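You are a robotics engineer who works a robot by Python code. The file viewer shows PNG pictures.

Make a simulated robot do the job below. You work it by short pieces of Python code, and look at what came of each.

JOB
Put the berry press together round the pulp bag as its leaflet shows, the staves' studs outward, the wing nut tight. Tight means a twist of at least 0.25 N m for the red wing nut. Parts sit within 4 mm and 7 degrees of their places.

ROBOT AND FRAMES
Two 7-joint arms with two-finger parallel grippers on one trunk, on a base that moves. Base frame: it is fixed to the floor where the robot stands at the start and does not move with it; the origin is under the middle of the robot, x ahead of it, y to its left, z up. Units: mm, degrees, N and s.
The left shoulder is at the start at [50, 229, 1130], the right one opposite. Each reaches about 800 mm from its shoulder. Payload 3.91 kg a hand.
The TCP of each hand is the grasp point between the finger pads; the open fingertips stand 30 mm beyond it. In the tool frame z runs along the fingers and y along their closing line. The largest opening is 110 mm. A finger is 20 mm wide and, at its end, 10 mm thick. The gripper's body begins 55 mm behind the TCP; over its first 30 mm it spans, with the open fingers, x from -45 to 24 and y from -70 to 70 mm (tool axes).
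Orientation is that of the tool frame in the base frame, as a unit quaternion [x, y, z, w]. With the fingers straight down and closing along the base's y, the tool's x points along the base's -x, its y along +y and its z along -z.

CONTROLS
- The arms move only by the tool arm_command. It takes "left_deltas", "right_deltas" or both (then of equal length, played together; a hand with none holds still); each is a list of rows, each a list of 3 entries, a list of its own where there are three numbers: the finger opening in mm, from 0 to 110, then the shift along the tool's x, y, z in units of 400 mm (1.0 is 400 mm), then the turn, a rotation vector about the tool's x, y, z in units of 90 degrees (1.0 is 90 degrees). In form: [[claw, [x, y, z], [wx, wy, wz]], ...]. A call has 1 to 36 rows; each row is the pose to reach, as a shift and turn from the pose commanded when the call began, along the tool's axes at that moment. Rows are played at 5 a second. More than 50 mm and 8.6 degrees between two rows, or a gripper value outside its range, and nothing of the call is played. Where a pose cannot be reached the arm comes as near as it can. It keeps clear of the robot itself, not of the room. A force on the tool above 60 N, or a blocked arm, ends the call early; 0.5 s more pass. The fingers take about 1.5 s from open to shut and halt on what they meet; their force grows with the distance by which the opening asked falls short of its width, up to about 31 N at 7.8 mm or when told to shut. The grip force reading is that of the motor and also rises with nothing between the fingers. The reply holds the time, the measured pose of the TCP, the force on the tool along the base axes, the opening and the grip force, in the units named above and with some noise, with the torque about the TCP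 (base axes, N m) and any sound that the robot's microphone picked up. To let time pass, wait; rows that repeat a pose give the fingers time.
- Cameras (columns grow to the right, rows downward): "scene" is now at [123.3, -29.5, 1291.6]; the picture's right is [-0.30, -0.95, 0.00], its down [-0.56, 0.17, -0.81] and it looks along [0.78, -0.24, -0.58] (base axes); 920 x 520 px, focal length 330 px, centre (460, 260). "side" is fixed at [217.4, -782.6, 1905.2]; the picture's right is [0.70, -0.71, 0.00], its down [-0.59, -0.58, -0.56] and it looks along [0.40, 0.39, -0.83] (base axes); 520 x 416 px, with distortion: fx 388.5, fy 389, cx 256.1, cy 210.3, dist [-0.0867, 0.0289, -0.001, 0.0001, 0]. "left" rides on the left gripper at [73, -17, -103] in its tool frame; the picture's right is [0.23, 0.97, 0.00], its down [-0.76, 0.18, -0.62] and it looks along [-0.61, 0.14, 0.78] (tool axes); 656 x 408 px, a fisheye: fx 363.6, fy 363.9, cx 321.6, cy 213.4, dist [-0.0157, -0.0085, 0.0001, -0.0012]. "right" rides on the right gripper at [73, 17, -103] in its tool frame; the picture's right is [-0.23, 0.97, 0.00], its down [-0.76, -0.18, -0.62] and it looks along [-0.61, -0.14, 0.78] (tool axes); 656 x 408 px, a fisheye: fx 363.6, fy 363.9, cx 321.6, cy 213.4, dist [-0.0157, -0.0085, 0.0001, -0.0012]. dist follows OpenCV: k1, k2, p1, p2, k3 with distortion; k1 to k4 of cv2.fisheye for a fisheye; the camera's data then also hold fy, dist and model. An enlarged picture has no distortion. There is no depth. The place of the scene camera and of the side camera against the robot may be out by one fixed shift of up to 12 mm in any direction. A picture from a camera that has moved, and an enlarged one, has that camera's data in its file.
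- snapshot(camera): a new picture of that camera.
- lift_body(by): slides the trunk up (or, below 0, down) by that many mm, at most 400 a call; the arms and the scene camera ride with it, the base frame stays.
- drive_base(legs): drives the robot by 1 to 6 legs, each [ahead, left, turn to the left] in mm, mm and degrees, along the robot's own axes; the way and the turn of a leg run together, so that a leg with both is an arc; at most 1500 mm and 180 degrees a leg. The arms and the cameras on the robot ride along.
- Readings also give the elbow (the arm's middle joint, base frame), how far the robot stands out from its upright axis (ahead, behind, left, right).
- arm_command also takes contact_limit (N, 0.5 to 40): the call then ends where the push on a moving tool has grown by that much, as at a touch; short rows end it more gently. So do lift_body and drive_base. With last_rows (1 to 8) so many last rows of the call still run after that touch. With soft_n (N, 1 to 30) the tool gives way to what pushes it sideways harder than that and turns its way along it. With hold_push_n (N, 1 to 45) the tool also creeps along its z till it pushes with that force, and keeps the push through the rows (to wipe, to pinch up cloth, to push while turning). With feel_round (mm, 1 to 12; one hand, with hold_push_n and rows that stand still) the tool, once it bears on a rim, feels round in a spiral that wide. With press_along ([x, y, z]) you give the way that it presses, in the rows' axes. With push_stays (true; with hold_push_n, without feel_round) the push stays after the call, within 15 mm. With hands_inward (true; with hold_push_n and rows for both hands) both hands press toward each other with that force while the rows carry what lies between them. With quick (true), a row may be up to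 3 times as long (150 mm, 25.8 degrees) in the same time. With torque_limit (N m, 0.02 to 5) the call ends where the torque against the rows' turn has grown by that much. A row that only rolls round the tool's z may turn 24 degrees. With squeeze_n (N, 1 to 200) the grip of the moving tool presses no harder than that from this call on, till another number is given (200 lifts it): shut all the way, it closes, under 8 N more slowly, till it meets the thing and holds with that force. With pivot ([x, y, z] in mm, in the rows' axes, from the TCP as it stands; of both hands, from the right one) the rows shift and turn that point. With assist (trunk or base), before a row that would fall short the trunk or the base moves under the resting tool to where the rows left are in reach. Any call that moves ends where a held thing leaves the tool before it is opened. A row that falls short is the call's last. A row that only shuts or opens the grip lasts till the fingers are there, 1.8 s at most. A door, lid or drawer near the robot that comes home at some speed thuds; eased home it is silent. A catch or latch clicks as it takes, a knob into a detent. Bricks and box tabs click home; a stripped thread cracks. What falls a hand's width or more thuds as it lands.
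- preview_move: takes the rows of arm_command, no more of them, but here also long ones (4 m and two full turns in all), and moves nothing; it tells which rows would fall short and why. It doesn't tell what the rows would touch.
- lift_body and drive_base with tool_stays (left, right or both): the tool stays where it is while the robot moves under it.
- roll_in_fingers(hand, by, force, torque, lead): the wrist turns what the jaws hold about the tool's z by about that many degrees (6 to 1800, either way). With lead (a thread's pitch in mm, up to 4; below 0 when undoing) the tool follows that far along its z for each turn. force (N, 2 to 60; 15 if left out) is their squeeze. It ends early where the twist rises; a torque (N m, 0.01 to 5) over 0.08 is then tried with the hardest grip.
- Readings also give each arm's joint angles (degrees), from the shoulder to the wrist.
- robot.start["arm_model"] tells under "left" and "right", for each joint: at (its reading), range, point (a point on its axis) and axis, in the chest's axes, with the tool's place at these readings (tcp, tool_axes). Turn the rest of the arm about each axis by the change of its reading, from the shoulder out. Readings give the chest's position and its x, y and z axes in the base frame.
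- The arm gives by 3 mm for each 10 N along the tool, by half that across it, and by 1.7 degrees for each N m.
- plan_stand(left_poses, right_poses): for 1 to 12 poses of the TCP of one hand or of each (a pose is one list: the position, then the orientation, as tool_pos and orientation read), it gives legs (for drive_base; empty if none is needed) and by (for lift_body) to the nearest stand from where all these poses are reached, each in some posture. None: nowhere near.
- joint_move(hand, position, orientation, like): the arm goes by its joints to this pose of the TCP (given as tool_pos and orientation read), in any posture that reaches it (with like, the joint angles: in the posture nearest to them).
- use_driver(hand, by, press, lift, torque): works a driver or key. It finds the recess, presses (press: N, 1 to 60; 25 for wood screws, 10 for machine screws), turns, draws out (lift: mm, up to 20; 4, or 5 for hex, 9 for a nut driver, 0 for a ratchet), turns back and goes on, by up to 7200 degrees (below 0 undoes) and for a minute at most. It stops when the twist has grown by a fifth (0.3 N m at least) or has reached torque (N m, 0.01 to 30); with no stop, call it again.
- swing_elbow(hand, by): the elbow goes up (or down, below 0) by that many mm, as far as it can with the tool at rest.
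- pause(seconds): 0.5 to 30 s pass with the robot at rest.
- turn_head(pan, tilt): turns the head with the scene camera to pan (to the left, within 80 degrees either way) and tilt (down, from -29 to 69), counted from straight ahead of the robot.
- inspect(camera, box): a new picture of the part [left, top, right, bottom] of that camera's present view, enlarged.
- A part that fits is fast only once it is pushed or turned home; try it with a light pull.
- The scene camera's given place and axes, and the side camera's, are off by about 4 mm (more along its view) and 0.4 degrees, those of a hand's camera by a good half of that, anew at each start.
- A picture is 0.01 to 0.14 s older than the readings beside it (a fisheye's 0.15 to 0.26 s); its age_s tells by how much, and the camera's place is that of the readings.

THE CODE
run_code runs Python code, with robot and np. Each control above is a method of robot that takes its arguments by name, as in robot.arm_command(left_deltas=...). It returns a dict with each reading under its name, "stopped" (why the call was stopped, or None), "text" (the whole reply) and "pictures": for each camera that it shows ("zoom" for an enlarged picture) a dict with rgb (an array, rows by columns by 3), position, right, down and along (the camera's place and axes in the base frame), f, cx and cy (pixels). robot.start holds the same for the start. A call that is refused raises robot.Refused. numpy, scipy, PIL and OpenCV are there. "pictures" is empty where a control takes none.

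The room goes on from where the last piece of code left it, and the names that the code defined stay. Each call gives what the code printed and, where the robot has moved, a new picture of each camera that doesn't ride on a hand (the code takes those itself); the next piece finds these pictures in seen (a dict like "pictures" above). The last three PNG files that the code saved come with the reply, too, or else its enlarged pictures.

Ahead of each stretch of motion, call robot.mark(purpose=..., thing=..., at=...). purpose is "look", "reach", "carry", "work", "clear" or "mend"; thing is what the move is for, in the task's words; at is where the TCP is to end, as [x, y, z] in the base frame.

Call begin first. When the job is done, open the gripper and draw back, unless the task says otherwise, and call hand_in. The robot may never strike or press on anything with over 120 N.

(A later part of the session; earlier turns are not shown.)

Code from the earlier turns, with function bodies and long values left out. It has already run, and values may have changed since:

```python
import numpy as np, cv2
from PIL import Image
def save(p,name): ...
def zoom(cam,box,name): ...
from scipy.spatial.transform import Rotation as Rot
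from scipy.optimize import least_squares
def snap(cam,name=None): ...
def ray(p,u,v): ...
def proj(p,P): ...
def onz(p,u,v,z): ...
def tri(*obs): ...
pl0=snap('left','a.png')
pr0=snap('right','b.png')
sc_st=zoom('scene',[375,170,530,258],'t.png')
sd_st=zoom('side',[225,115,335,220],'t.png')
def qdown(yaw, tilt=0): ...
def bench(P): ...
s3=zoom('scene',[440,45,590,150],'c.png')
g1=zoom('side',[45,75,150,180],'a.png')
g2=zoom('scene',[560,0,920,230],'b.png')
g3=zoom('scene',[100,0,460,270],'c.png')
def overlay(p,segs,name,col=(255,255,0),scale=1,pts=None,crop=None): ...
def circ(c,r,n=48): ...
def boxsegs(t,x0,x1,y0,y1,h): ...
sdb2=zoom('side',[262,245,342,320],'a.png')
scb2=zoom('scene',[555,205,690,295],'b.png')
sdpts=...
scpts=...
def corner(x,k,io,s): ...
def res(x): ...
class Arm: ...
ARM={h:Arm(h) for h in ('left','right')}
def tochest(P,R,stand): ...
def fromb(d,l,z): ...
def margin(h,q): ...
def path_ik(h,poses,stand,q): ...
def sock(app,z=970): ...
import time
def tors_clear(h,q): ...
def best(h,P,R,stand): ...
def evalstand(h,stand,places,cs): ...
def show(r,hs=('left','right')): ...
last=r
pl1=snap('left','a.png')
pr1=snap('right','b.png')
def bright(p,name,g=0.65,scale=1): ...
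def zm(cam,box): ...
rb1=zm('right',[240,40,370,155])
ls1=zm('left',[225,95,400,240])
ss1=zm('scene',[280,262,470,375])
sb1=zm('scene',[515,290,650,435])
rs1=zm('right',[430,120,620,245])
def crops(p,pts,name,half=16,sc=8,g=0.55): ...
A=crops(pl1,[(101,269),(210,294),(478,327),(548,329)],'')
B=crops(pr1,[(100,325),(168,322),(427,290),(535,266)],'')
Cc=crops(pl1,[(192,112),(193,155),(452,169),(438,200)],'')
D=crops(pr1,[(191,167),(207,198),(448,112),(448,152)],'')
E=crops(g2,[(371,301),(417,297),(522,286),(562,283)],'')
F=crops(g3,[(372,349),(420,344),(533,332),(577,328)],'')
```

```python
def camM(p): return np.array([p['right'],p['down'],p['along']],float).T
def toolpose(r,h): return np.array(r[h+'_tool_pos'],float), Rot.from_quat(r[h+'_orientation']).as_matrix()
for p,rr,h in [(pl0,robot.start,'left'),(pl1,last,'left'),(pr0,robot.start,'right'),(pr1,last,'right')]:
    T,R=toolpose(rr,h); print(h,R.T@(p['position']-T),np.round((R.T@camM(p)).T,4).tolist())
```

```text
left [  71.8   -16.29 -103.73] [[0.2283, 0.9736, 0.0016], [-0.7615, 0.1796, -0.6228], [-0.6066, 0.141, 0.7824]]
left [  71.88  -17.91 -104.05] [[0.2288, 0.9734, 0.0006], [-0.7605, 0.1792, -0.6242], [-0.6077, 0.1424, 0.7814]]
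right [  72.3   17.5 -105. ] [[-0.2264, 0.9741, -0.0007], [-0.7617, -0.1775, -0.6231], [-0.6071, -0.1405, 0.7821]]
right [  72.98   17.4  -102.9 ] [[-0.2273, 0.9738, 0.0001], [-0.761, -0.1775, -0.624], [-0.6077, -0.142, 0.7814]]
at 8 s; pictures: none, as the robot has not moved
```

```python
def nomcam(h):
    s=-1 if h=='left' else 1
    al=np.array([-0.6073,-s*0.1415,0.7818]); al/=np.linalg.norm(al)
    rt=np.array([-s*0.2272,0.9738,0]); rt-=al*(rt@al); rt/=np.linalg.norm(rt); dn=np.cross(al,rt)
    return np.array([72.6,s*17.0,-103.4]),rt,dn,al
def intool(p,h):
    q=dict(p); q['position'],q['right'],q['down'],q['along']=nomcam(h); return q
def corr(p,e,shift=None):
    M=camM(p); q=dict(p)
    q['position']=np.array(p['position'],float)+M@e[:3]+(0 if shift is None else shift)
    M2=M@cv2.Rodrigues(np.radians(np.array(e[3:6],float)))[0]
    q['right'],q['down'],q['along']=M2.T; return q
OBS=[]  # (cam, instance, pic, key, uv, sigma_px)
def add(cam,inst,p,d,scale=1,sig=0.8):
    for k,uv in d.items(): OBS.append((cam,inst,p,k,(np.array(uv,float)+.5)/scale-.5,sig))
R_=lambda d:{('ring',)+k:v for k,v in d.items()}
add('side','d0',sdb2,R_(sdpts),2,1.0); add('side','d0',sdb2,{'rod':(589,146)},2)
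add('side','d0',sd_st,{'washer':(86,226),'nut':(241,353)})
add('scene','s0',scb2,R_(scpts),1,1.3)
rb={}
for k,(o1,o2,i1,i2) in enumerate([((773,172),(556,166),(771,301),(556,293)),((488,176),(305,282),(550,295),(371,395)),((257,335),(168,516),(366,402),(273,580)),((154,582),(170,778),(272,586),(285,783)),((194,840),(302,995),(286,789),(391,950)),((347,1039),(508,1128),(396,955),None),(None,(747,1152),None,None),((805,1137),(966,1063),None,(923,975)),((1014,1023),(1122,872),(924,969),(1035,820)),((1143,815),(1164,622),(1030,811),(1048,616)),((1153,556),(1067,367),(1046,610),(957,426)),((1019,311),(840,192),(955,420),(777,303))]):
    for kk,v in zip([(k,'o',-1),(k,'o',1),(k,'i',-1),(k,'i',1)],(o1,o2,i1,i2)):
        if v: rb[kk]=v
add('right','r1',rb1,R_(rb),2,1.2); add('right','r1',rb1,{'rod':(610,1149)},2,0.6)
sb={}
for k,(o1,o2,i1,i2) in {0:((734,571),(830,568),(718,521),(812,520)),11:((606,523),(704,561),(620,485),(714,521)),10:((512,441),(581,505),(549,419),(616,482)),9:((478,345),(499,416),(527,343),(549,415)),8:((505,265),(479,323),(549,281),(527,340)),7:((579,218),(519,250),(611,245),(551,278)),6:((681,210),(602,212),(695,243),(612,245)),1:((857,559),(921,517),(814,518),(877,477)),2:((928,493),(944,428),(878,475),(893,410)),3:((938,404),(900,335),(893,405),(856,335)),4:((885,313),(818,259),(853,331),(785,275))}.items():
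    for kk,v in zip([(k,'o',-1),(k,'o',1),(k,'i',-1),(k,'i',1)],(o1,o2,i1,i2)): sb[kk]=v
add('scene','s1',sb1,R_(sb),1.6,1.0); add('scene','s1',sb1,{'rod':(804,60)},1.6,0.6)
def S_(d):
    o={}
    for k,v in d.items():
        for t,uv in zip('nfs',v):
            if uv: o[('st',k,t)]=uv
    return o
add('left','l1',ls1,S_({'f4':((120,515),(107,626)),'f3':((484,597),(459,706)),'f2':((830,680),(794,781)),'f1':((1159,755),(1117,853)),'b4':((75,877),(65,969)),'b3':((405,947),(385,1033)),'b2':((717,1011),(688,1096)),'b1':((1018,1075),(987,1156))}),2)
add('left','l1',ls1,{'washer':(968,98)},2,0.5)
add('scene','s1',ss1,S_({'f1':((73,298),(77,262)),'f2':((228,269),(231,234)),'f3':((380,241),(378,208)),'f4':((523,214),(518,183)),'f5':((662,189),(652,158)),'f6':((795,164),(783,135)),'b1':((96,176),(99,146)),'b2':((238,152),(239,123)),'b3':((376,129),(373,101)),'b4':((508,107),(502,79)),'b5':((635,85),(627,59)),'b6':((758,65),(748,39))}),1,1.0)
add('scene','s1',ss1,{'nut':(709,399)})
add('right','r1',rs1,S_({'f1':((1207,571),(1178,629)),'f2':((989,606),(965,661)),'f3':((779,640),(761,695)),'f6':((185,735),(180,785)),'b6':((171,906),(168,947)),'b1':((1104,770),(1080,817)),'b2':((906,799),(886,845))}),2,1.0)
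add('right','r1',rs1,{'washer':(879,268)},2,0.5)
add('scene','s0',sc_st,S_({'f1':((125,284),(126,251)),'f2':((346,271),),'f3':((565,259),(557,226)),'f4':((778,246),(769,214)),'f5':((989,233),(974,202)),'f6':((1194,221),(1179,191)),'b1':((134,174),(135,145)),'b2':((343,163),(338,134)),'b3':((543,152),(537,123)),'b4':((744,140),(735,113)),'b5':((939,129),(927,103)),'b6':((1131,119),(1116,92))}),1.5)
add('scene','s0',sc_st,{'washer':(346,716),'nut':(1038,581)},1.5,0.5)
G=lambda h,l:{('scr',h,i):v for i,v in enumerate(l)}
add('left',None,intool(pl1,'left'),G(None,[(100.7,268.7),(210.5,293.7),(478,327),(548,329)]),1,0.6)
add('right',None,intool(pr1,'right'),G(None,[(100.4,324.4),(169,321.7),(426.4,289.6),(533.9,265.8)]),1,0.6)
add('left',None,intool(pl1,'left'),{('tip',1,-1):(193.3,112.3),('tip',1,1):(452.8,168.2),('tip',-1,1):(436.8,201)},1,0.7)
add('right',None,intool(pr1,'right'),{('tip',1,-1):(191.2,166.5),('tip',-1,-1):(207.5,200),('tip',1,1):(447.2,112.8)},1,0.7)
add('scene','s0',g2,G('r0',[(561.8,282.1),(521.2,286.1),(416.5,296.4),(370.6,300.7)]),1,1.0)
add('scene','s0',g3,G('l0',[(576.6,327.7),(532.7,332.2),(420.5,343.5),(371.6,348.5)]),1,1.0)
def tool_from_cam(p,h):
    o,rt,dn,al=nomcam(h); R=camM(p)@np.array([rt,dn,al]); U,_,V=np.linalg.svd(R); R=U@V
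    return np.array(p['position'])-R@o,R
TOOLS={'r0':tool_from_cam(pr0,'right'),'l0':tool_from_cam(pl0,'left')}
for k,h in (('r0','right'),('l0','left')): TOOLS[k]=((TOOLS[k][0]+np.array(robot.start[h+'_tool_pos']))/2,TOOLS[k][1])
PAR={'scene':(np.zeros(6),[4,4,6,.4,.4,.4]),'side':(np.zeros(6),[6,6,8,.4,.4,.4]),'left':(np.zeros(6),[1.6,1.6,2.4,.23,.23,.23]),'right':(np.zeros(6),[1.6,1.6,2.4,.23,.23,.23]),'shift':(np.zeros(3),[6,6,6]),
 'ring':(np.array([630,-561,887,156.8,72.7,57.6,14.8]),[50]*7),'rodz':(np.array([1027.]),[50]),'washer':(np.array([795,-117,847.]),[50]*3),'nut':(np.array([783,-316,861.]),[50]*3),
 'rack':(np.array([884,66,948,-9.6,60,75,24.]),[50]*7),'scr':(np.array([24,48,28,-65.]),[1,10,10,10]),'tip':(np.array([10,55,30.]),[1.5,.4,.7])}
SN=[a+str(i) for a in 'fb' for i in range(1,7)]
for n in SN: PAR['st'+n]=(np.zeros(2),[.6,.6])
def stave_top(X,n):
    d,l,z,a,dl,dd,w=X['rack']; e1=np.array([np.cos(np.radians(a)),np.sin(np.radians(a)),0]); e2=np.array([-e1[1],e1[0],0])
    return fromb(d,l,z)+e1*(dd*(n[0]=='b')+X['st'+n][0])+e2*(-dl*(int(n[1])-1)+X['st'+n][1]),e1,w
def point(X,k):
    if k=='rod': return np.r_[X['ring'][:2],X['rodz']]
    if isinstance(k,str): return X[k]
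    if k[0]=='ring': return corner(X['ring'],*k[1:])
    if k[0]=='st':
        P,e1,w=stave_top(X,k[1]); return P+e1*w/2*(-1 if k[2]=='n' else 1)
    if k[0]=='scr':
        x,a,b,h=X['scr']; P=np.array([x,[-a,-b,b,a][k[2]],h])
        if k[1]: T,R=TOOLS[k[1]]; return T+R@P+X['i'+k[1]][:3]
        return P
    if k[0]=='tip': x,y,z=X['tip']; return np.array([k[1]*x,k[2]*y,z])
def fixcam(p,cam,X=None,inst=None):
    X=X or SOL; e=X[cam]+(X['i'+inst] if inst else 0)
    return corr(p,e,X['shift'] if cam in('scene','side') else None)
def solve(verbose=True):
    global SOL
    for o in OBS:
        if o[1] and 'i'+o[1] not in PAR: PAR['i'+o[1]]=(np.zeros(6),[.5,.5,.5,.04,.04,.04])
    for k in TOOLS:
        if 'i'+k not in PAR: PAR['i'+k]=(np.zeros(6),[.5,.5,.5,.04,.04,.04])
    keys=list(PAR); idx=np.cumsum([0]+[len(PAR[k][0]) for k in keys])
    x0=np.concatenate([PAR[k][0] for k in keys]); sg=np.concatenate([PAR[k][1] for k in keys]).astype(float)
    groups={}
    for o in OBS: groups.setdefault(id(o[2]),[]).append(o)
    def un(x): return {k:x[idx[i]:idx[i+1]] for i,k in enumerate(keys)}
    def f(x):
        X=un(x); out=[]
        for g in groups.values():
            c=fixcam(g[0][2],g[0][0],X,g[0][1]); uv=proj(c,[point(X,o[3]) for o in g])
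            out.append(((uv-np.array([o[4] for o in g]))/np.array([o[5] for o in g])[:,None]).ravel())
        return np.concatenate(out+[(x-x0)/sg])
    xs=np.concatenate([SOL[k] if 'SOL' in globals() and k in SOL else PAR[k][0] for k in keys])
    s=least_squares(f,xs,loss='soft_l1',f_scale=2,x_scale=np.minimum(sg,1),max_nfev=15); SOL=un(s.x)
    sd=un(np.sqrt(np.diag(np.linalg.inv(s.jac.T@s.jac))))
    if verbose:
        i=0
        for g in groups.values():
            e=s.fun[i:i+2*len(g)]; i+=2*len(g); print(g[0][0],g[0][1],len(g),'rms',round(float(np.sqrt((e**2).mean())),2),end=' | ')
        print()
        for k in keys:
            if not k.startswith('st'): print(k,SOL[k],'+-',sd[k] if not k.startswith('i') else '')
t0=time.time(); solve(); print(time.time()-t0)
for n in SN: print(n,stave_top(SOL,n)[0],SOL['st'+n])
```

```text
side d0 44 rms 1.38 | side d0 2 rms 0.84 | scene s0 23 rms 1.15 | right r1 44 rms 1.07 | scene s1 45 rms 0.86 | left l1 17 rms 0.86 | scene s1 25 rms 0.92 | right r1 15 rms 0.78 | scene s0 25 rms 0.99 | left None 4 rms 0.5 | right None 4 rms 0.57 | left None 3 rms 1.75 | right None 3 rms 1.51 | scene s0 4 rms 1.61 | scene s0 4 rms 0.39 | 
scene [ 0.67  1.51  0.33  0.52 -0.25 -0.09] +- [2.87 3.04 3.51 0.07 0.08 0.06]
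side [ 0.03  0.05  0.76 -0.25  0.04 -0.24] +- [3.52 3.38 3.69 0.12 0.12 0.11]
left [-0.92  0.25 -0.64  0.26  0.02  0.05] +- [0.22 0.66 1.11 0.12 0.1  0.07]
right [ 0.95  0.28 -3.21  0.04  0.21  0.03] +- [0.19 0.65 1.11 0.09 0.07 0.06]
shift [-0.18  0.09 -2.08] +- [3.18 2.93 3.46]
ring [ 630.55 -564.1   884.15  157.04   72.78   56.64   14.61] +- [0.92 0.77 1.45 0.08 0.15 0.12 0.05]
rodz [1025.09] +- [1.39]
washer [ 794.49 -119.69  846.36] +- [1.17 0.63 1.55]
nut [ 782.68 -316.99  861.04] +- [1.23 0.67 1.58]
rack [882.55  65.07 945.97  -9.26  59.83  74.8   21.19] +- [1.23 0.78 1.45 0.12 0.15 0.43 0.15]
scr [ 23.3   46.29  25.42 -67.17] +- [0.53 0.23 0.14 1.15]
tip [ 9.59 55.89 28.33] +- [0.2  0.46 1.05]
id0 [ 0.01  0.01  0.16 -0.    0.   -0.  ] +- 
is0 [ 0.45  0.24  0.82  0.03  0.01 -0.03] +- 
ir1 [ 0.87  0.2  -0.19 -0.    0.02  0.  ] +- 
is1 [-0.3   0.08 -0.75 -0.02 -0.01  0.03] +- 
il1 [ 0.2  -0.08 -0.4   0.    0.01  0.01] +- 
ir0 [ 0.26 -0.01  0.63  0.   -0.    0.  ] +- 
il0 [0.18 0.62 0.85 0.   0.   0.  ] +- 
6.164609432220459
f1 [880.93 -83.16 945.97] [-0.08 -0.15]
f2 [ 871.41 -142.2   945.97] [ 0.03 -0.12]
f3 [ 861.65 -201.23  945.97] [-0.1  -0.12]
f4 [ 852.1  -260.27  945.97] [-0.03 -0.1 ]
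f5 [ 842.45 -319.13  945.97] [-0.08  0.09]
f6 [ 832.76 -378.34  945.97] [-0.12 -0.08]
b1 [954.88 -95.02 945.97] [0.01 0.04]
b2 [ 945.17 -154.31  945.97] [-0.03 -0.2 ]
b3 [ 935.53 -212.94  945.97] [-0.1   0.21]
b4 [ 925.87 -272.13  945.97] [-0.11  0.08]
b5 [ 916.43 -331.28  945.97] [0.09 0.01]
b6 [ 906.8  -390.29  945.97] [0.08 0.05]
at 8 s; pictures: none, as the robot has not moved
```

```python
BA=-9.26
eb=np.array([np.cos(np.radians(BA)),np.sin(np.radians(BA)),0]); el=np.array([-eb[1],eb[0],0])
def C(p,cam,inst=None): return fixcam(p,cam,None,inst)
def U(uv,s): return tuple((np.array(uv,float)+.5)/s-.5)
L1=C(ls1,'left','l1'); RS=C(rs1,'right','r1'); S0=C(sc_st,'scene','s0'); S1=C(ss1,'scene','s1'); RB=C(rb1,'right','r1'); SB=C(sb1,'scene','s1')
P1=stave_top(SOL,'f1')[0]; P2=stave_top(SOL,'f2')[0]
X,e=tri((L1,*U((1053,679),2)),(RS,*U((1052,549),2)),(S0,*U((186,390),1.5))); print('stud tip f1',bench(X)-bench(P1),e)
X,e=tri((L1,*U((745,606),2)),(RS,*U((854,581),2)),(S0,*U((399,376),1.5))); print('stud tip f2',bench(X)-bench(P2),e)
def ond(p,u,v,d):
    o,r=ray(p,u,v); return o+r*(d-o@eb)/(r@eb)
d1=bench(P1)[0]
for nm,uv,dd in [('edgeL',(109,303),-11),('edgeR',(146,301),-11),('topL',(117,284),-11),('topR',(134,284),-11),('botL',(148,590),-11),('botR',(184,590),-11),('holder top',(167,594),-15),('holder bottom',(169,637),-15)]:
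    print(nm,bench(ond(S0,*U(uv,1.5),d1+dd))-bench(P1))
print('holder corner',[ (bench(X)-bench(P1),e) for X,e in [tri((L1,*U((1054,436),2)),(RS,*U((921,416),2)),(S0,*U((205,634),1.5)))]])
print('floor',tri((RB,*U((663,660),2)),(SB,*U((697,407),1.6))))
print('socket foot',tri((RB,*U((773,139),2)),(SB,*U((724,605),1.6))),tri((RB,*U((565,129),2)),(SB,*U((819,602),1.6))))
for uv in [(567,176),(763,183),(567,277),(763,284)]: print('mouth',onz(RB,*U(uv,2),884.2))
sh1=zm('scene',[330,195,480,280]); bright(sh1,'a.png')
lh1=zm('left',[120,180,260,280]); bright(lh1,'b.png',scale=1.5)
rh1=zm('right',[550,190,656,290]); bright(rh1,'c.png',scale=1.5)
```

```text
stud tip f1 [  0.76 -17.11 -38.31] [0.2, 0.2, 0.3]
stud tip f2 [  0.4  -17.1  -38.11] [0.3, 0.2, 0.3]
edgeL [-11.    -0.6   -5.06]
edgeR [-11.   -10.51  -5.12]
topL [-11.    -3.41   0.37]
topR [-11.    -7.92   0.08]
botL [-11.    -0.3  -95.77]
botR [-11.   -10.5  -96.61]
holder top [-15.    -5.9  -95.19]
holder bottom [ -15.     -4.81 -109.69]
holder corner [(array([ -14.54,  -15.  , -109.72]), [0.3, 0.3, 0.2])]
floor (array([ 630.29, -564.34,  867.11]), [0.1, 0.1])
socket foot (array([ 569.25, -522.71,  865.64]), [0.1, 0.1]) (array([ 557.43, -549.01,  867.04]), [0.4, 0.4])
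mouth [ 560.21 -548.55  884.2 ]
mouth [ 570.33 -524.29  884.2 ]
mouth [ 571.85 -553.61  884.2 ]
mouth [ 582.16 -528.93  884.2 ]
at 8 s; pictures: a.png, b.png, c.png
```

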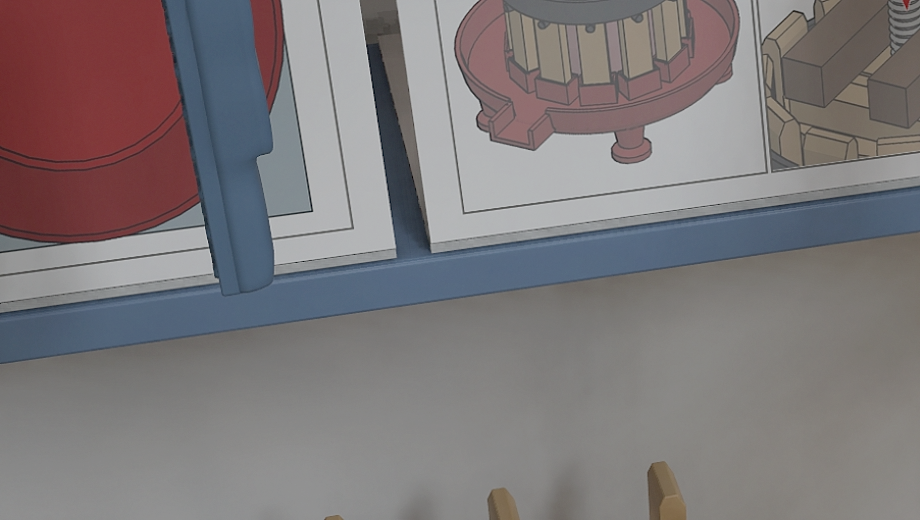

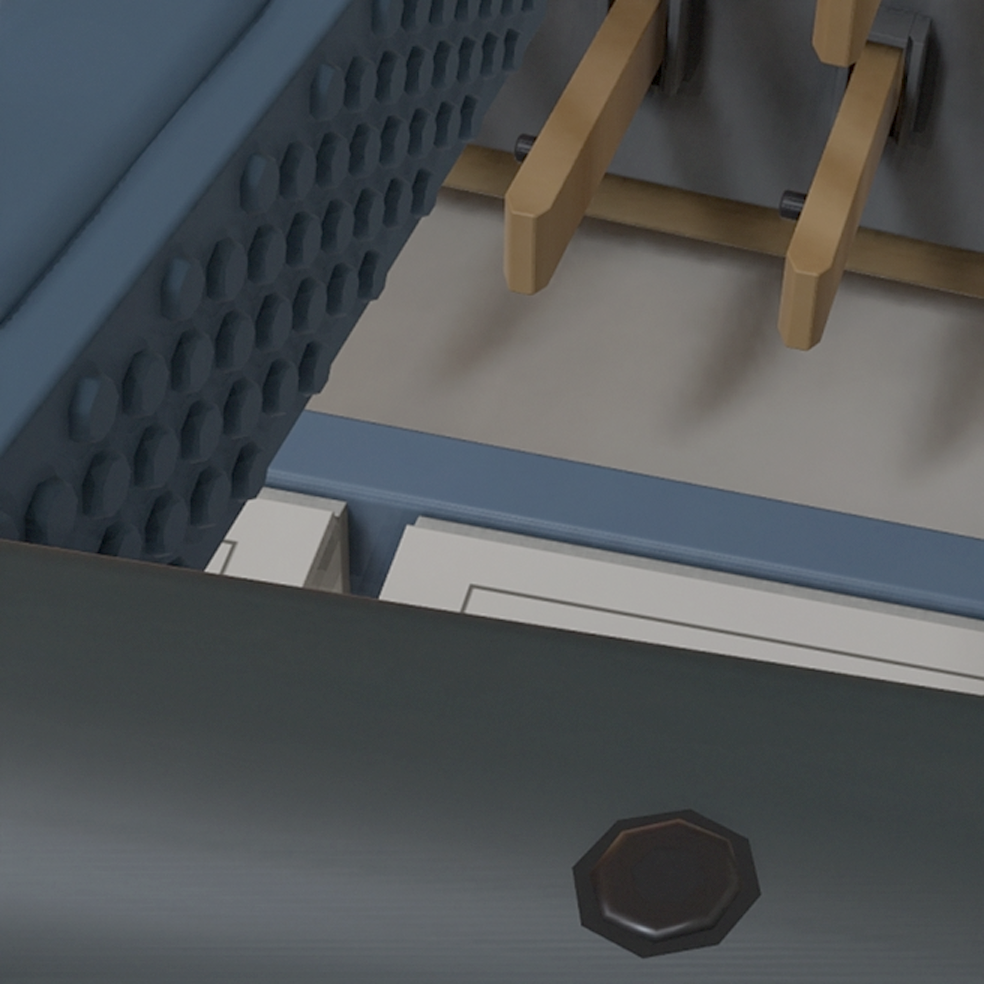

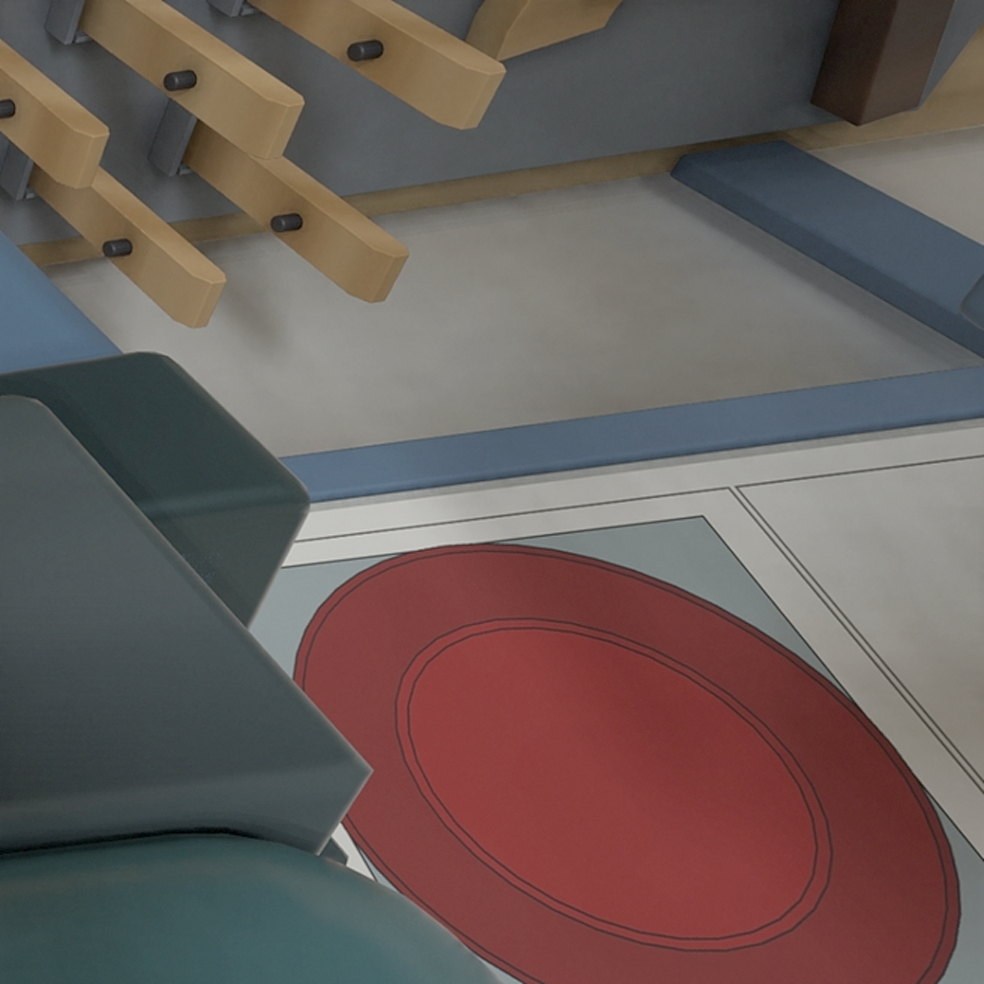

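```python
solve(False)
for n in SN: print(n,stave_top(SOL,n)[0],bench(stave_top(SOL,n)[0]))
def line2d(obs):
    A=[];b=[]
    for p,u,v in obs:
        o,r=ray(p,u,v); o2=np.array([o@eb,o[2]]); r2=np.array([r@eb,r[2]]); n=np.array([-r2[1],r2[0]])/np.linalg.norm(r2); A.append(n); b.append(n@o2)
    x=np.linalg.lstsq(np.array(A),np.array(b),rcond=None)[0]; return x,np.array(A)@x-b
SH=C(sh1,'scene','s1'); LH=C(lh1,'left','l1'); RH=C(rh1,'right','r1'); S3=C(s3,'scene','s0')
print('lower edge',line2d([(SH,460,297),(LH,*U((640,467),1.5)),(RH,*U((640,410),1.5)),(S3,460,461)]))
print('upper edge',line2d([(SH,460,255),(LH,*U((640,545),1.5)),(RH,*U((640,457),1.5)),(S3,460,429)]))
print(robot.start['arm_model']['right']['range'])
```

```text
f1 [881.25 -83.98 943.87] [883.28  58.92 943.87]
f2 [ 871.8  -143.12  943.87] [883.47  -0.97 943.87]
f3 [ 862.02 -202.38  943.87] [883.36 -61.03 943.87]
f4 [ 852.49 -261.71  943.87] [ 883.49 -121.12  943.87]
f5 [ 843.04 -320.53  943.87] [ 883.63 -180.7   943.87]
f6 [ 833.39 -379.89  943.87] [ 883.66 -240.84  943.87]
b1 [955.33 -95.97 943.87] [958.32  59.01 943.87]
b2 [ 945.66 -155.38  943.87] [958.34  -1.18 943.87]
b3 [ 936.07 -214.17  943.87] [958.34 -60.75 943.87]
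b4 [ 926.44 -273.6   943.87] [ 958.39 -120.96  943.87]
b5 [ 917.12 -332.76  943.87] [ 958.72 -180.85  943.87]
b6 [ 907.6  -391.87  943.87] [ 958.83 -240.72  943.87]
lower edge (array([ 887.32, 1078.68]), array([-0.39,  0.41, -0.24,  0.24]))
upper edge (array([ 889.54, 1092.24]), array([ 0.16,  0.15, -0.3 , -0.01]))
[[-66.0, 170.0], [-23.0, 147.0], [-147.0, 147.0], [2.0, 144.0], [-164.0, 164.0], [-115.0, 115.0], [-172.0, 172.0]]
at 8 s; pictures: none, as the robot has not moved
```

```python
for i in range(3):
    solve(False); print(SOL['ring'],SOL['rack'],SOL['left'],SOL['right'],SOL['tip'])
solve()
```

```text
[ 632.15 -568.24  877.2   157.02   73.29   57.04   14.71] [885.92  58.83 938.79  -9.16  60.14  75.3   21.3 ] [-0.63 -1.11  2.1   0.27 -0.17  0.02] [ 1.21 -1.18 -0.41 -0.03 -0.03 -0.07] [ 9.53 55.75 29.55]
[ 632.15 -568.24  877.2   157.02   73.29   57.04   14.71] [885.92  58.83 938.79  -9.16  60.14  75.3   21.3 ] [-0.63 -1.11  2.1   0.27 -0.17  0.02] [ 1.21 -1.18 -0.41 -0.03 -0.03 -0.07] [ 9.53 55.75 29.55]
[ 632.15 -568.24  877.2   157.02   73.29   57.04   14.71] [885.92  58.83 938.79  -9.16  60.14  75.3   21.3 ] [-0.63 -1.11  2.1   0.27 -0.17  0.02] [ 1.21 -1.18 -0.41 -0.03 -0.03 -0.07] [ 9.53 55.75 29.55]
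side d0 44 rms 1.33 | side d0 2 rms 0.31 | scene s0 23 rms 1.1 | right r1 44 rms 0.84 | scene s1 45 rms 0.79 | left l1 17 rms 0.64 | scene s1 25 rms 0.77 | right r1 15 rms 0.61 | scene s0 25 rms 0.8 | left None 4 rms 0.18 | right None 4 rms 0.19 | left None 3 rms 1.02 | right None 3 rms 0.46 | scene s0 4 rms 0.1 | scene s0 4 rms 0.18 | 
scene [-0.39  1.05  0.02  0.3  -0.12 -0.12] +- [2.81 3.08 3.52 0.07 0.07 0.05]
side [ 1.37  4.42  0.62 -0.19  0.08 -0.28] +- [3.49 3.47 3.68 0.12 0.12 0.1 ]
left [-0.63 -1.11  2.1   0.27 -0.17  0.02] +- [0.21 0.5  0.97 0.11 0.09 0.07]
right [ 1.21 -1.18 -0.41 -0.03 -0.03 -0.07] +- [0.17 0.49 0.97 0.08 0.06 0.06]
shift [ 0.9  -1.2  -4.91] +- [3.15 2.88 3.51]
ring [ 632.15 -568.24  877.2   157.02   73.29   57.04   14.71] +- [0.87 0.65 1.25 0.08 0.13 0.11 0.05]
rodz [1018.63] +- [1.2]
washer [ 796.7  -121.34  838.76] +- [1.09 0.56 1.34]
nut [ 785.52 -319.97  853.15] +- [1.16 0.59 1.37]
rack [885.92  58.83 938.79  -9.16  60.14  75.3   21.3 ] +- [1.15 0.72 1.24 0.12 0.15 0.42 0.14]
scr [ 23.14  45.89  25.2  -64.46] +- [0.46 0.21 0.13 0.94]
tip [ 9.53 55.75 29.55] +- [0.17 0.37 0.69]
id0 [ 0.01  0.03  0.   -0.    0.   -0.  ] +- 
is0 [ 0.14  0.18  0.25 -0.01  0.   -0.01] +- 
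ir1 [ 0.16  0.31 -0.03 -0.01 -0.01 -0.02] +- 
is1 [-0.15 -0.16 -0.25  0.01 -0.    0.01] +- 
il1 [-0.31 -0.39  0.05  0.01 -0.02  0.  ] +- 
ir0 [-0.04  0.03 -0.17  0.    0.    0.  ] +- 
il0 [-0.    0.23  0.26  0.    0.    0.  ] +-
at 8 s; pictures: none, as the robot has not moved
```

```python
SH=C(sh1,'scene','s1'); LH=C(lh1,'left','l1'); RH=C(rh1,'right','r1'); S3=C(s3,'scene','s0')
print('lower edge',line2d([(SH,460,297),(LH,*U((640,467),1.5)),(RH,*U((640,410),1.5)),(S3,460,461)]))
print('upper edge',line2d([(SH,460,255),(LH,*U((640,545),1.5)),(RH,*U((640,457),1.5)),(S3,460,429)]))
RB=C(rb1,'right','r1'); SB=C(sb1,'scene','s1')
print('floor',tri((RB,*U((663,660),2)),(SB,*U((697,407),1.6))))
print('socket foot',tri((RB,*U((773,139),2)),(SB,*U((724,605),1.6))),tri((RB,*U((565,129),2)),(SB,*U((819,602),1.6))))
def cur_stand(r):
    c=np.array(r['chest position']); ax=np.array(r['chest axes']); 
    return (c@eb,c@el,np.degrees(np.arctan2(ax[1,0],ax[0,0]))-BA,c[2])
st=cur_stand(last); print(st)
for h in ('left','right'):
    T,R=toolpose(last,h); Tc,Rc=tochest(T,R,st); t,r_=ARM[h].fk(np.array(last[h+'_joint angles'])); print(Tc,t)
C0=np.array([632.15,-568.24,0]); cols=[59,-1,-61,-121,-181,-241]
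for z in (1180,1240):
    s_=st[:3]+(z,)
    print(z,'R',evalstand('right',s_,[(157,28),(127,28),(97,28),(97,53),(67,53),(37,53),(7,53),(-23,53),(-23,28),(-53,28)],[2,3,5]))
    for l in (-280,-340):
        s_=(st[0],l,st[2],z)
        print(z,l,'L',evalstand('left',s_,[(-173,28),(-143,28),(-113,28),(-83,53),(-53,53),(-23,53),(-23,28)],[0,2]))
```

```text
lower edge (array([ 889.86, 1074.12]), array([-0.44,  0.45, -0.26,  0.27]))
upper edge (array([ 892.09, 1087.72]), array([ 0.11,  0.19, -0.32,  0.01]))
floor (array([ 631.83, -568.59,  859.88]), [0.2, 0.2])
socket foot (array([ 570.25, -526.45,  858.79]), [0.2, 0.2]) (array([ 558.33, -552.94,  860.22]), [0.4, 0.4])
(np.float64(252.2352810575882), np.float64(-103.4598617329421), np.float64(16.810722027343555), np.float64(1239.1))
[471.61 -91.16 -22.2 ] [479.12  33.55 -22.95]
[ 259.98 -403.86   23.3 ] [ 356.93 -321.65   21.76]
1180 R [39 45 40 47 44 52  1  7 17 13 23 35 24  6 19 11]
1180 -280 L [ 29  21  31  27 -30  -6   2  11   0 -21 -27]
1180 -340 L [ 21  11  33  26 -11   8  13  22  11  -7 -13]
1240 R [43 43 44 52 49 57  8 15 25 17 26 36 25  8 18 10]
1240 -280 L [ 24  10  29  17 -31  -7   2  11   0 -21 -28]
1240 -340 L [ 14   0  28  16 -10   7  13  22  11  -6 -13]
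at 8 s; pictures: none, as the robot has not moved
```

```python
def cur_stand(r):
    c=np.array(r['chest position']); ax=np.array(r['chest axes']); 
    return (float(c@eb),float(c@el),float(np.degrees(np.arctan2(ax[0,1],ax[0,0]))-BA),float(c[2]))
st=cur_stand(last); print(st)
for h in ('left','right'):
    T,R=toolpose(last,h); Tc,Rc=tochest(T,R,st); t,r_=ARM[h].fk(np.array(last[h+'_joint angles'])); print(Tc,t)
for z in (1180,1240):
    s_=st[:3]+(z,)
    print(z,'R',evalstand('right',s_,[(157,28),(127,28),(97,28),(97,53),(67,53),(37,53),(7,53),(-23,53),(-23,28),(-53,28)],[2,3,5]))
    for l,hd in ((-280,2),(-340,2),(-280,-10),(-200,-20)):
        s_=(st[0],l,hd,z)
        print(z,l,hd,'L',evalstand('left',s_,[(-173,28),(-143,28),(-113,28),(-83,53),(-53,53),(-23,53),(-23,28)],[0,2]))
```

```text
(252.2352810575882, -103.4598617329421, 1.7092779726564453, 1239.1)
[479.07  34.85 -22.2 ] [479.12  33.55 -22.95]
[ 356.23 -322.18   23.3 ] [ 356.93 -321.65   21.76]
1180 R [23 21 34 32 46 50  4  8 16  6 31 46 29 13 26 20]
1180 -280 2 L [53 48 49 52  7 19 21 28 15 -2 -7]
1180 -340 2 L [48 42 51 51 13 28 32 35 26 10  7]
1180 -280 -10 L [55 62 48 57 16 31 37 33 27 12 10]
1180 -200 -20 L [44 49 44 48 18 33 36 39 24  8  7]
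1240 R [22 17 33 29 50 47  8 13 21  9 34 51 31 14 26 19]
1240 -280 2 L [50 42 53 46  5 18 21 28 15 -2 -8]
1240 -340 2 L [44 35 53 45 17 30 32 36 26 10  7]
1240 -280 -10 L [61 56 54 61 20 35 37 35 28 12 10]
1240 -200 -20 L [48 54 48 54 22 36 36 38 24  7  6]
at 8 s; pictures: none, as the robot has not moved
```

```python
def boxedges(c,ax,lo,hi):
    import itertools
    V=[np.array(c)+sum(a*(h if b else l) for a,l,h,b in zip(ax,lo,hi,bits)) for bits in itertools.product((0,1),repeat=3)]
    return [np.array([V[i],V[i^(1<<k)]]) for i in range(8) for k in range(3) if i<(i^(1<<k))]
def grip_model(h,gap):
    I=np.eye(3); o,rt,dn,al=nomcam(h); E=[]
    E+=boxedges([0,0,0],I,[-24,-62,-105],[24,62,-57])
    E+=boxedges([0,0,0],I,[-45,-25,-118],[-24,25,-72])
    E+=boxedges(o,[rt,dn,al],[-14,-14,-27],[14,14,1])
    for s in (-1,1):
        E+=boxedges([0,s*gap/2,0],[I[0],s*I[1],I[2]],[-10,0,0],[10,10,30])
        E+=boxedges([0,s*gap/2,0],[I[0],s*I[1],I[2]],[-12,0,-57],[12,15,0])
    E+=[circ([0,0,z],r,16) for z,r in ((-110,36),(-125,40),(-140,41),(-160,38))]
    return E
def world(E,T,R): return [T+e@R.T for e in E]
overlay(C(g2,'scene','s0'),world(grip_model('right',110),*TOOLS['r0']),'a.png')
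overlay(C(g1,'side','d0'),world(grip_model('left',110),*TOOLS['l0']),'b.png',scale=2)
g4=zm('side',[235,120,325,250]); overlay(C(g4,'side'),world(grip_model('right',110),*toolpose(last,'right')),'c.png',scale=2)
```

```text
at 8 s; pictures: a.png, b.png, c.png
```

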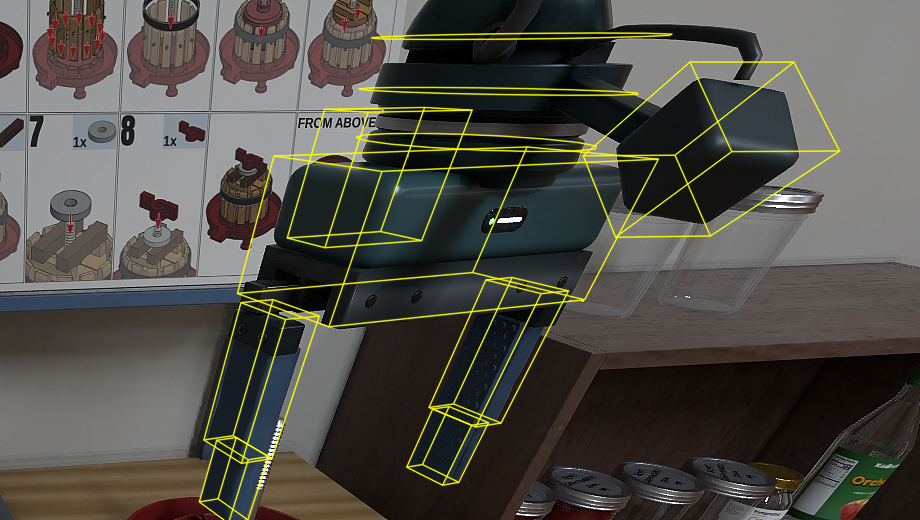

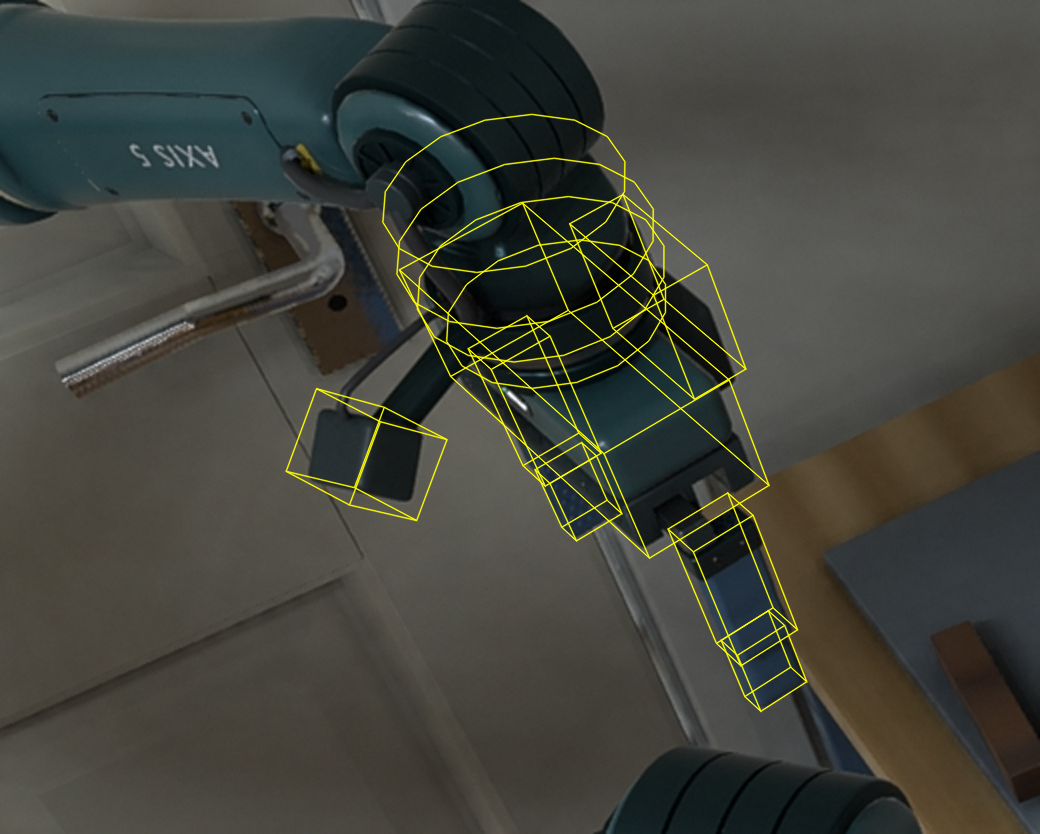

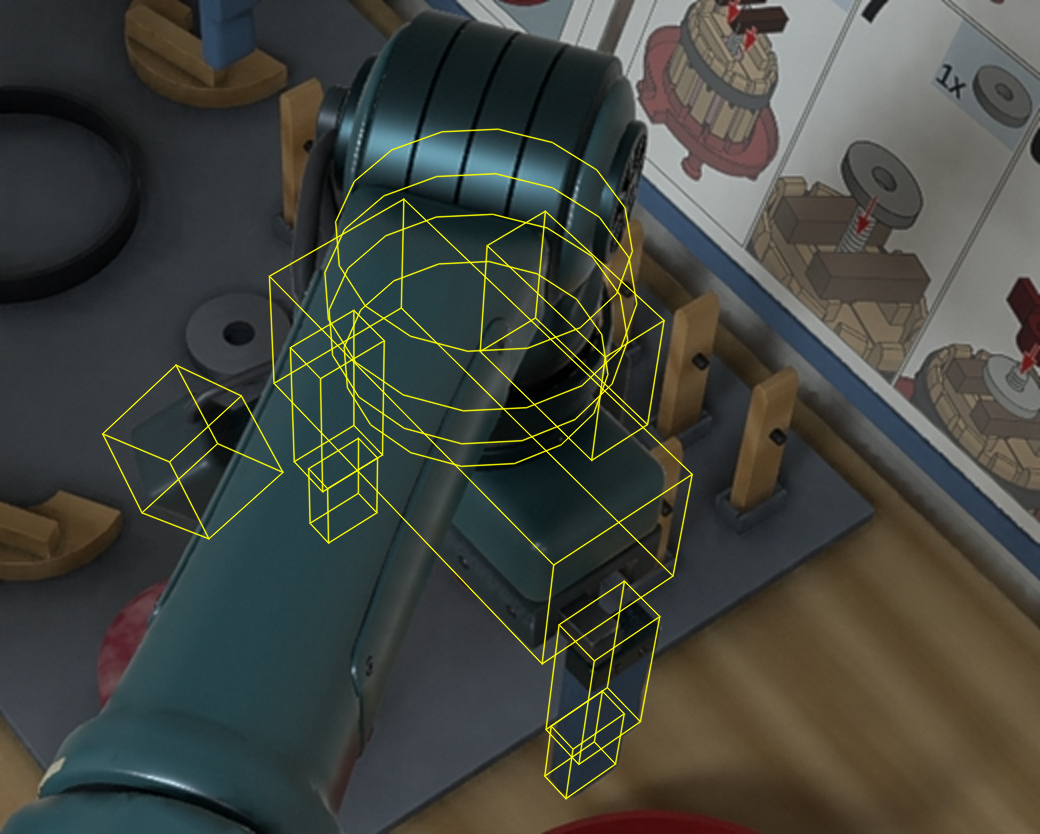

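```python
def Rv(v): return (Rot.from_euler('z',v[3],degrees=True)*Rot.from_quat([0,1,0,0])*Rot.from_euler('y',-v[4],degrees=True)*Rot.from_euler('x',v[5] if len(v)>5 else 0,degrees=True)).as_matrix()
def vec(T,R,near=0,gap=0):
    M=Rot.from_quat([0,1,0,0]).as_matrix()
    a=Rot.from_matrix(R@M.T).as_euler('ZYX',degrees=True)  # R@M.T = Rz(yaw) Ry(-tilt) Rx(-roll)
    yaw=a[0]+360*np.round((near-a[0])/360)
    return np.r_[T,yaw,-a[1],-a[2],gap]
def W(P,yaw,tilt,gap,roll=0): return np.r_[np.array(P,float),yaw,tilt,roll,gap]
v=W([1,2,3],130,40,0,7); print(vec(v[:3],Rv(v),130))
def plan(wps,speeds=None,blend=40,wmax=8.0,acc=12.):
    """wps: list of 7-vectors. speeds: mm/row per segment. returns rows (7-vectors)"""
    wps=[np.array(w,float) for w in wps]; n=len(wps)-1
    speeds=speeds or [45]*n; bl=blend if hasattr(blend,'__len__') else [blend]*(n-1)
    L=[max(np.linalg.norm(b[:3]-a[:3]),np.linalg.norm(b[3:6]-a[3:6])*3,1e-3) for a,b in zip(wps[:-1],wps[1:])]
    pts=[wps[0]];sp=[speeds[0]]
    for i in range(n):
        a,b=wps[i],wps[i+1]
        u0=min(.5,bl[i-1]/L[i]) if i>0 else 0; u1=1-min(.5,bl[i]/L[i]) if i<n-1 else 1
        for u in np.linspace(u0,u1,max(2,int(L[i]*(u1-u0)/2)+1))[1:]: pts.append(a+(b-a)*u); sp.append(speeds[i])
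        if i<n-1:
            p0=a+(b-a)*u1; p2=b+(wps[i+2]-b)*min(.5,bl[i]/L[i+1])
            for u in np.linspace(0,1,30)[1:]: pts.append((1-u)**2*p0+2*u*(1-u)*b+u*u*p2); sp.append(speeds[i]*(1-u)+speeds[i+1]*u)
    pts=np.array(pts); sp=np.array(sp)[1:]
    dp=np.linalg.norm(np.diff(pts[:,:3],axis=0),axis=1); da=np.linalg.norm(np.diff(pts[:,3:6],axis=0),axis=1)
    ds=np.maximum(np.maximum(dp,da*45/wmax),1e-6); vm=np.minimum(ds/np.maximum(dp/sp,1e-9),ds/np.maximum(da/wmax,1e-9)); vm=np.minimum(vm,46)
    V=np.r_[2,np.minimum(vm[:-1],vm[1:]),2.]
    for i in range(len(ds)): V[i+1]=min(V[i+1],np.sqrt(V[i]**2+2*acc*ds[i]))
    for i in range(len(ds))[::-1]: V[i]=min(V[i],np.sqrt(V[i+1]**2+2*acc*ds[i]))
    t=np.r_[0,np.cumsum(ds/np.minimum((V[:-1]+V[1:])/2,vm))]; N=int(np.ceil(t[-1]))
    tt=np.linspace(0,t[-1],N+1)[1:]
    return np.array([np.interp(tt,t,pts[:,k]) for k in range(7)]).T
CMD={}
def meas(h,r=None,cam=True):
    r=r or last; T,R=toolpose(r,h)
    return T,R
def sync(h,near=None,gap=None):
    T,R=meas(h); CMD[h]=vec(T,R,CMD[h][3] if near is None else near,(CMD[h][6] if h in CMD else 110) if gap is None else gap)
def todeltas(h,rows):
    T0=CMD[h][:3];R0=Rv(CMD[h]); out=[]
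    for v in rows:
        out.append([float(np.clip(v[6],0,110)),(R0.T@(v[:3]-T0)/400).tolist(),(Rot.from_matrix(R0.T@Rv(v)).as_rotvec(degrees=True)/90).tolist()])
    return out
LOG=[]
def go(quiet=False,**kw):
    global last
    rows={h:np.array(kw.pop(h)) for h in ('left','right') if h in kw}
    n=max(len(v) for v in rows.values())
    rows={h:np.vstack([v]+[v[-1:]]*(n-len(v))) for h,v in rows.items()}
    parts=int(np.ceil(n/36)); 
    for idx in np.array_split(np.arange(n),parts):
        r=robot.arm_command(**{h+'_deltas':todeltas(h,v[idx]) for h,v in rows.items()},**kw); last=r; LOG.append(r)
        for h,v in rows.items(): CMD[h]=v[idx[-1]].copy()
        if r['stopped']:
            for h in rows: sync(h)
            break
    if not quiet:
        for h in rows:
            T,R=toolpose(r,h); m=vec(T,R,CMD[h][3])
            print(f"t={r['time']} n={n} {h} pose",m[:6],'err',(m-CMD[h])[:6],'F',r[h+'_force'],'M',r[h+'_moment'],'gap',r[h+'_finger_gap'],r[h+'_grip_force'],'q',r[h+'_joint angles'])
        ex=[l for l in r['text'].split('\n') if not any(l.startswith(k) for k in ('time','left_','right_','trunk travel','robot x','stands out','chest','head pan','stops so'))]
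        if ex: print('  >>',ex)
    return r
def preview(h,rows):
    rows=np.array(rows); k=int(np.ceil(len(rows)/36)); rr=list(rows[k-1::k]); 
    if len(rows)%k: rr=rr[:35]+[rows[-1]]
    return robot.preview_move(**{h+'_deltas':todeltas(h,rr)})['text']
# --- clearance model
def sdbox(P,c,yaw,half):
    a=np.radians(yaw); d=P-np.array(c); q=np.abs(np.c_[d[:,0]*np.cos(a)+d[:,1]*np.sin(a),-d[:,0]*np.sin(a)+d[:,1]*np.cos(a),d[:,2]])-half
    return np.linalg.norm(np.maximum(q,0),axis=1)+np.minimum(q.max(1),0)
def sdcyl(P,c,r,z0,z1):
    q=np.c_[np.linalg.norm(P[:,:2]-np.array(c)[:2],axis=1)-r,np.abs(P[:,2]-(z0+z1)/2)-(z1-z0)/2]
    return np.linalg.norm(np.maximum(q,0),axis=1)+np.minimum(q.max(1),0)
def sdleaf(P):
    d=P@eb; z=P[:,2]; a=sdbox(P,fromb(975,-100,1081),BA,[85,700,7.5])
    b=np.where(z>1088,((892+0.34*(z-1090))-d)*0.947,999); return np.minimum(a,b)
ZMAT=828.8; ZFL=859.9; RS_=64.9; SPOUT=157.02
OBST={'shelf':sdleaf,'mat':lambda P:P[:,2]-ZMAT,'rod':lambda P:sdcyl(P,C0,8,860,1019),'tray':lambda P:sdcyl(P,C0,104,830,879),
 'bag':lambda P:sdcyl(P,[613,-297],52,829,927),'nut':lambda P:sdbox(P,[785.5,-320,845],-20,[16,42,18])}
def rackst(n):
    P=stave_top(SOL,n)[0]; return lambda Q:sdbox(Q,P-[0,0,55],-9.16,[11,5,55])
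for n in SN: OBST[n]=rackst(n)
def sockpos(A): a=np.radians(A-90); return C0+np.array([RS_*np.cos(a),RS_*np.sin(a),ZFL+110])
def ringst(A): return lambda Q:sdbox(Q,sockpos(A)-[0,0,55],A,[11,5,55])
def cloud(E,step=4):
    out=[]
    for e in E:
        for a,b in zip(e[:-1],e[1:]): out.append(np.linspace(a,b,max(2,int(np.linalg.norm(b-a)/step)+1)))
    return np.vstack(out)
def boxsurf(c,ax,lo,hi,step=6):
    g=[np.linspace(l,h,max(2,int((h-l)/step)+1)) for l,h in zip(lo,hi)]; G=np.stack(np.meshgrid(*g,indexing='ij'),-1).reshape(-1,3)
    m=((G==lo)|(G==hi)).any(1); return np.array(c)+G[m]@np.array(ax)
_gc={}
def gcloud(h,gap):
    k=(h,int(round(gap)))
    if k not in _gc:
        w=[circ([0,0,z],55,16) for z in (-170,-190,-210)]+[circ([0,0,-235],30,8)]
        _gc[k]=np.vstack([cloud(grip_model(h,k[1])+w),boxsurf([0,0,0],np.eye(3),[-24,-62,-105],[24,62,-57])])
    return _gc[k]
def clear(h,rows,held=None,skip=(),skipheld=(),thr=25,gapmin=0):
    res={}; rows=np.array(rows)
    rr=np.vstack([np.linspace(a,b,3)[:-1] for a,b in zip(rows[:-1],rows[1:])]+[rows[-1:]])
    for i,v in enumerate(rr):
        R=Rv(v)
        for tag,cl,sk in (('',gcloud(h,max(v[6],gapmin)),skip),('held:',held,tuple(skip)+tuple(skipheld))):
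            if cl is None: continue
            P=v[:3]+cl@R.T
            for k,f in OBST.items():
                if k in sk: continue
                d=f(P).min()
                if d<res.get(tag+k,(thr,))[0]: res[tag+k]=(round(float(d),1),i/2)
    return res
sync('left',0,110); sync('right',0,110); print(CMD)
# simulate the flip of the right arm
st=cur_stand(last)
def fromchest(t,st): return fromb(st[0],st[1],st[3])+Rot.from_euler('z',BA+st[2],degrees=True).apply(t)
def simflip(h,target,q1seed,st):
    q0=np.array(last[h+'_joint angles']); q1,e=ARM[h].ik(*tochest(target[:3],Rv(target),st),q1seed,it=80,cen=.3); print('goal',q1,e)
    T0=toolpose(last,h)[0]
    for u in np.linspace(0,1,9):
        t,r_,P,A=ARM[h].fk(q0+(q1-q0)*u,True); X=fromchest(t,st); d=target[:3]-T0; s=np.clip((X-T0)@d/(d@d),0,1)
        print(round(u,2),'tcp',bench(X).round(),'wrist',bench(fromchest(P[5],st)).round(),'elbow',bench(fromchest(P[3],st)).round(),'dev',round(np.linalg.norm(X-T0-s*d)))
    return q1
q1=simflip('right',W(fromb(690,-200,1120),BA,25,34),[60,30,-70,90,60,-60,0],st)
```

```text
[  1.   2.   3. 130.  40.   7.   0.]
{'left': array([ 711.8 , -171.1 , 1216.9 ,   -7.57,   -0.11,    0.01,  110.  ]), 'right': array([ 543.1 , -508.9 , 1262.4 ,   -7.68,   -0.  ,   -0.  ,  110.  ])}
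goal [106.06  37.5  -96.65 121.68  77.49 -84.25  86.86] 1.4561792860887974e-13
0.0 tcp [ 619. -414. 1261.] wrist [ 619. -415. 1451.] elbow [ 362. -570. 1430.] dev 1
0.12 tcp [ 639. -386. 1274.] wrist [ 596. -491. 1426.] elbow [ 322. -607. 1381.] dev 30
0.25 tcp [ 674. -375. 1319.] wrist [ 587. -533. 1381.] elbow [ 309. -631. 1320.] dev 88
0.38 tcp [ 718. -388. 1356.] wrist [ 598. -534. 1333.] elbow [ 326. -640. 1261.] dev 140
0.5 tcp [ 769. -388. 1351.] wrist [ 622. -496. 1298.] elbow [ 368. -635. 1217.] dev 177
0.62 tcp [ 810. -338. 1307.] wrist [ 644. -429. 1285.] elbow [ 425. -616. 1199.] dev 192
0.75 tcp [ 809. -252. 1241.] wrist [ 651. -346. 1288.] elbow [ 485. -585. 1210.] dev 162
0.88 tcp [ 759. -189. 1170.] wrist [ 637. -265. 1294.] elbow [ 535. -544. 1249.] dev 86
1.0 tcp [ 690. -200. 1120.] wrist [ 610. -200. 1292.] elbow [ 563. -496. 1308.] dev 0
at 8 s; pictures: none, as the robot has not moved
```

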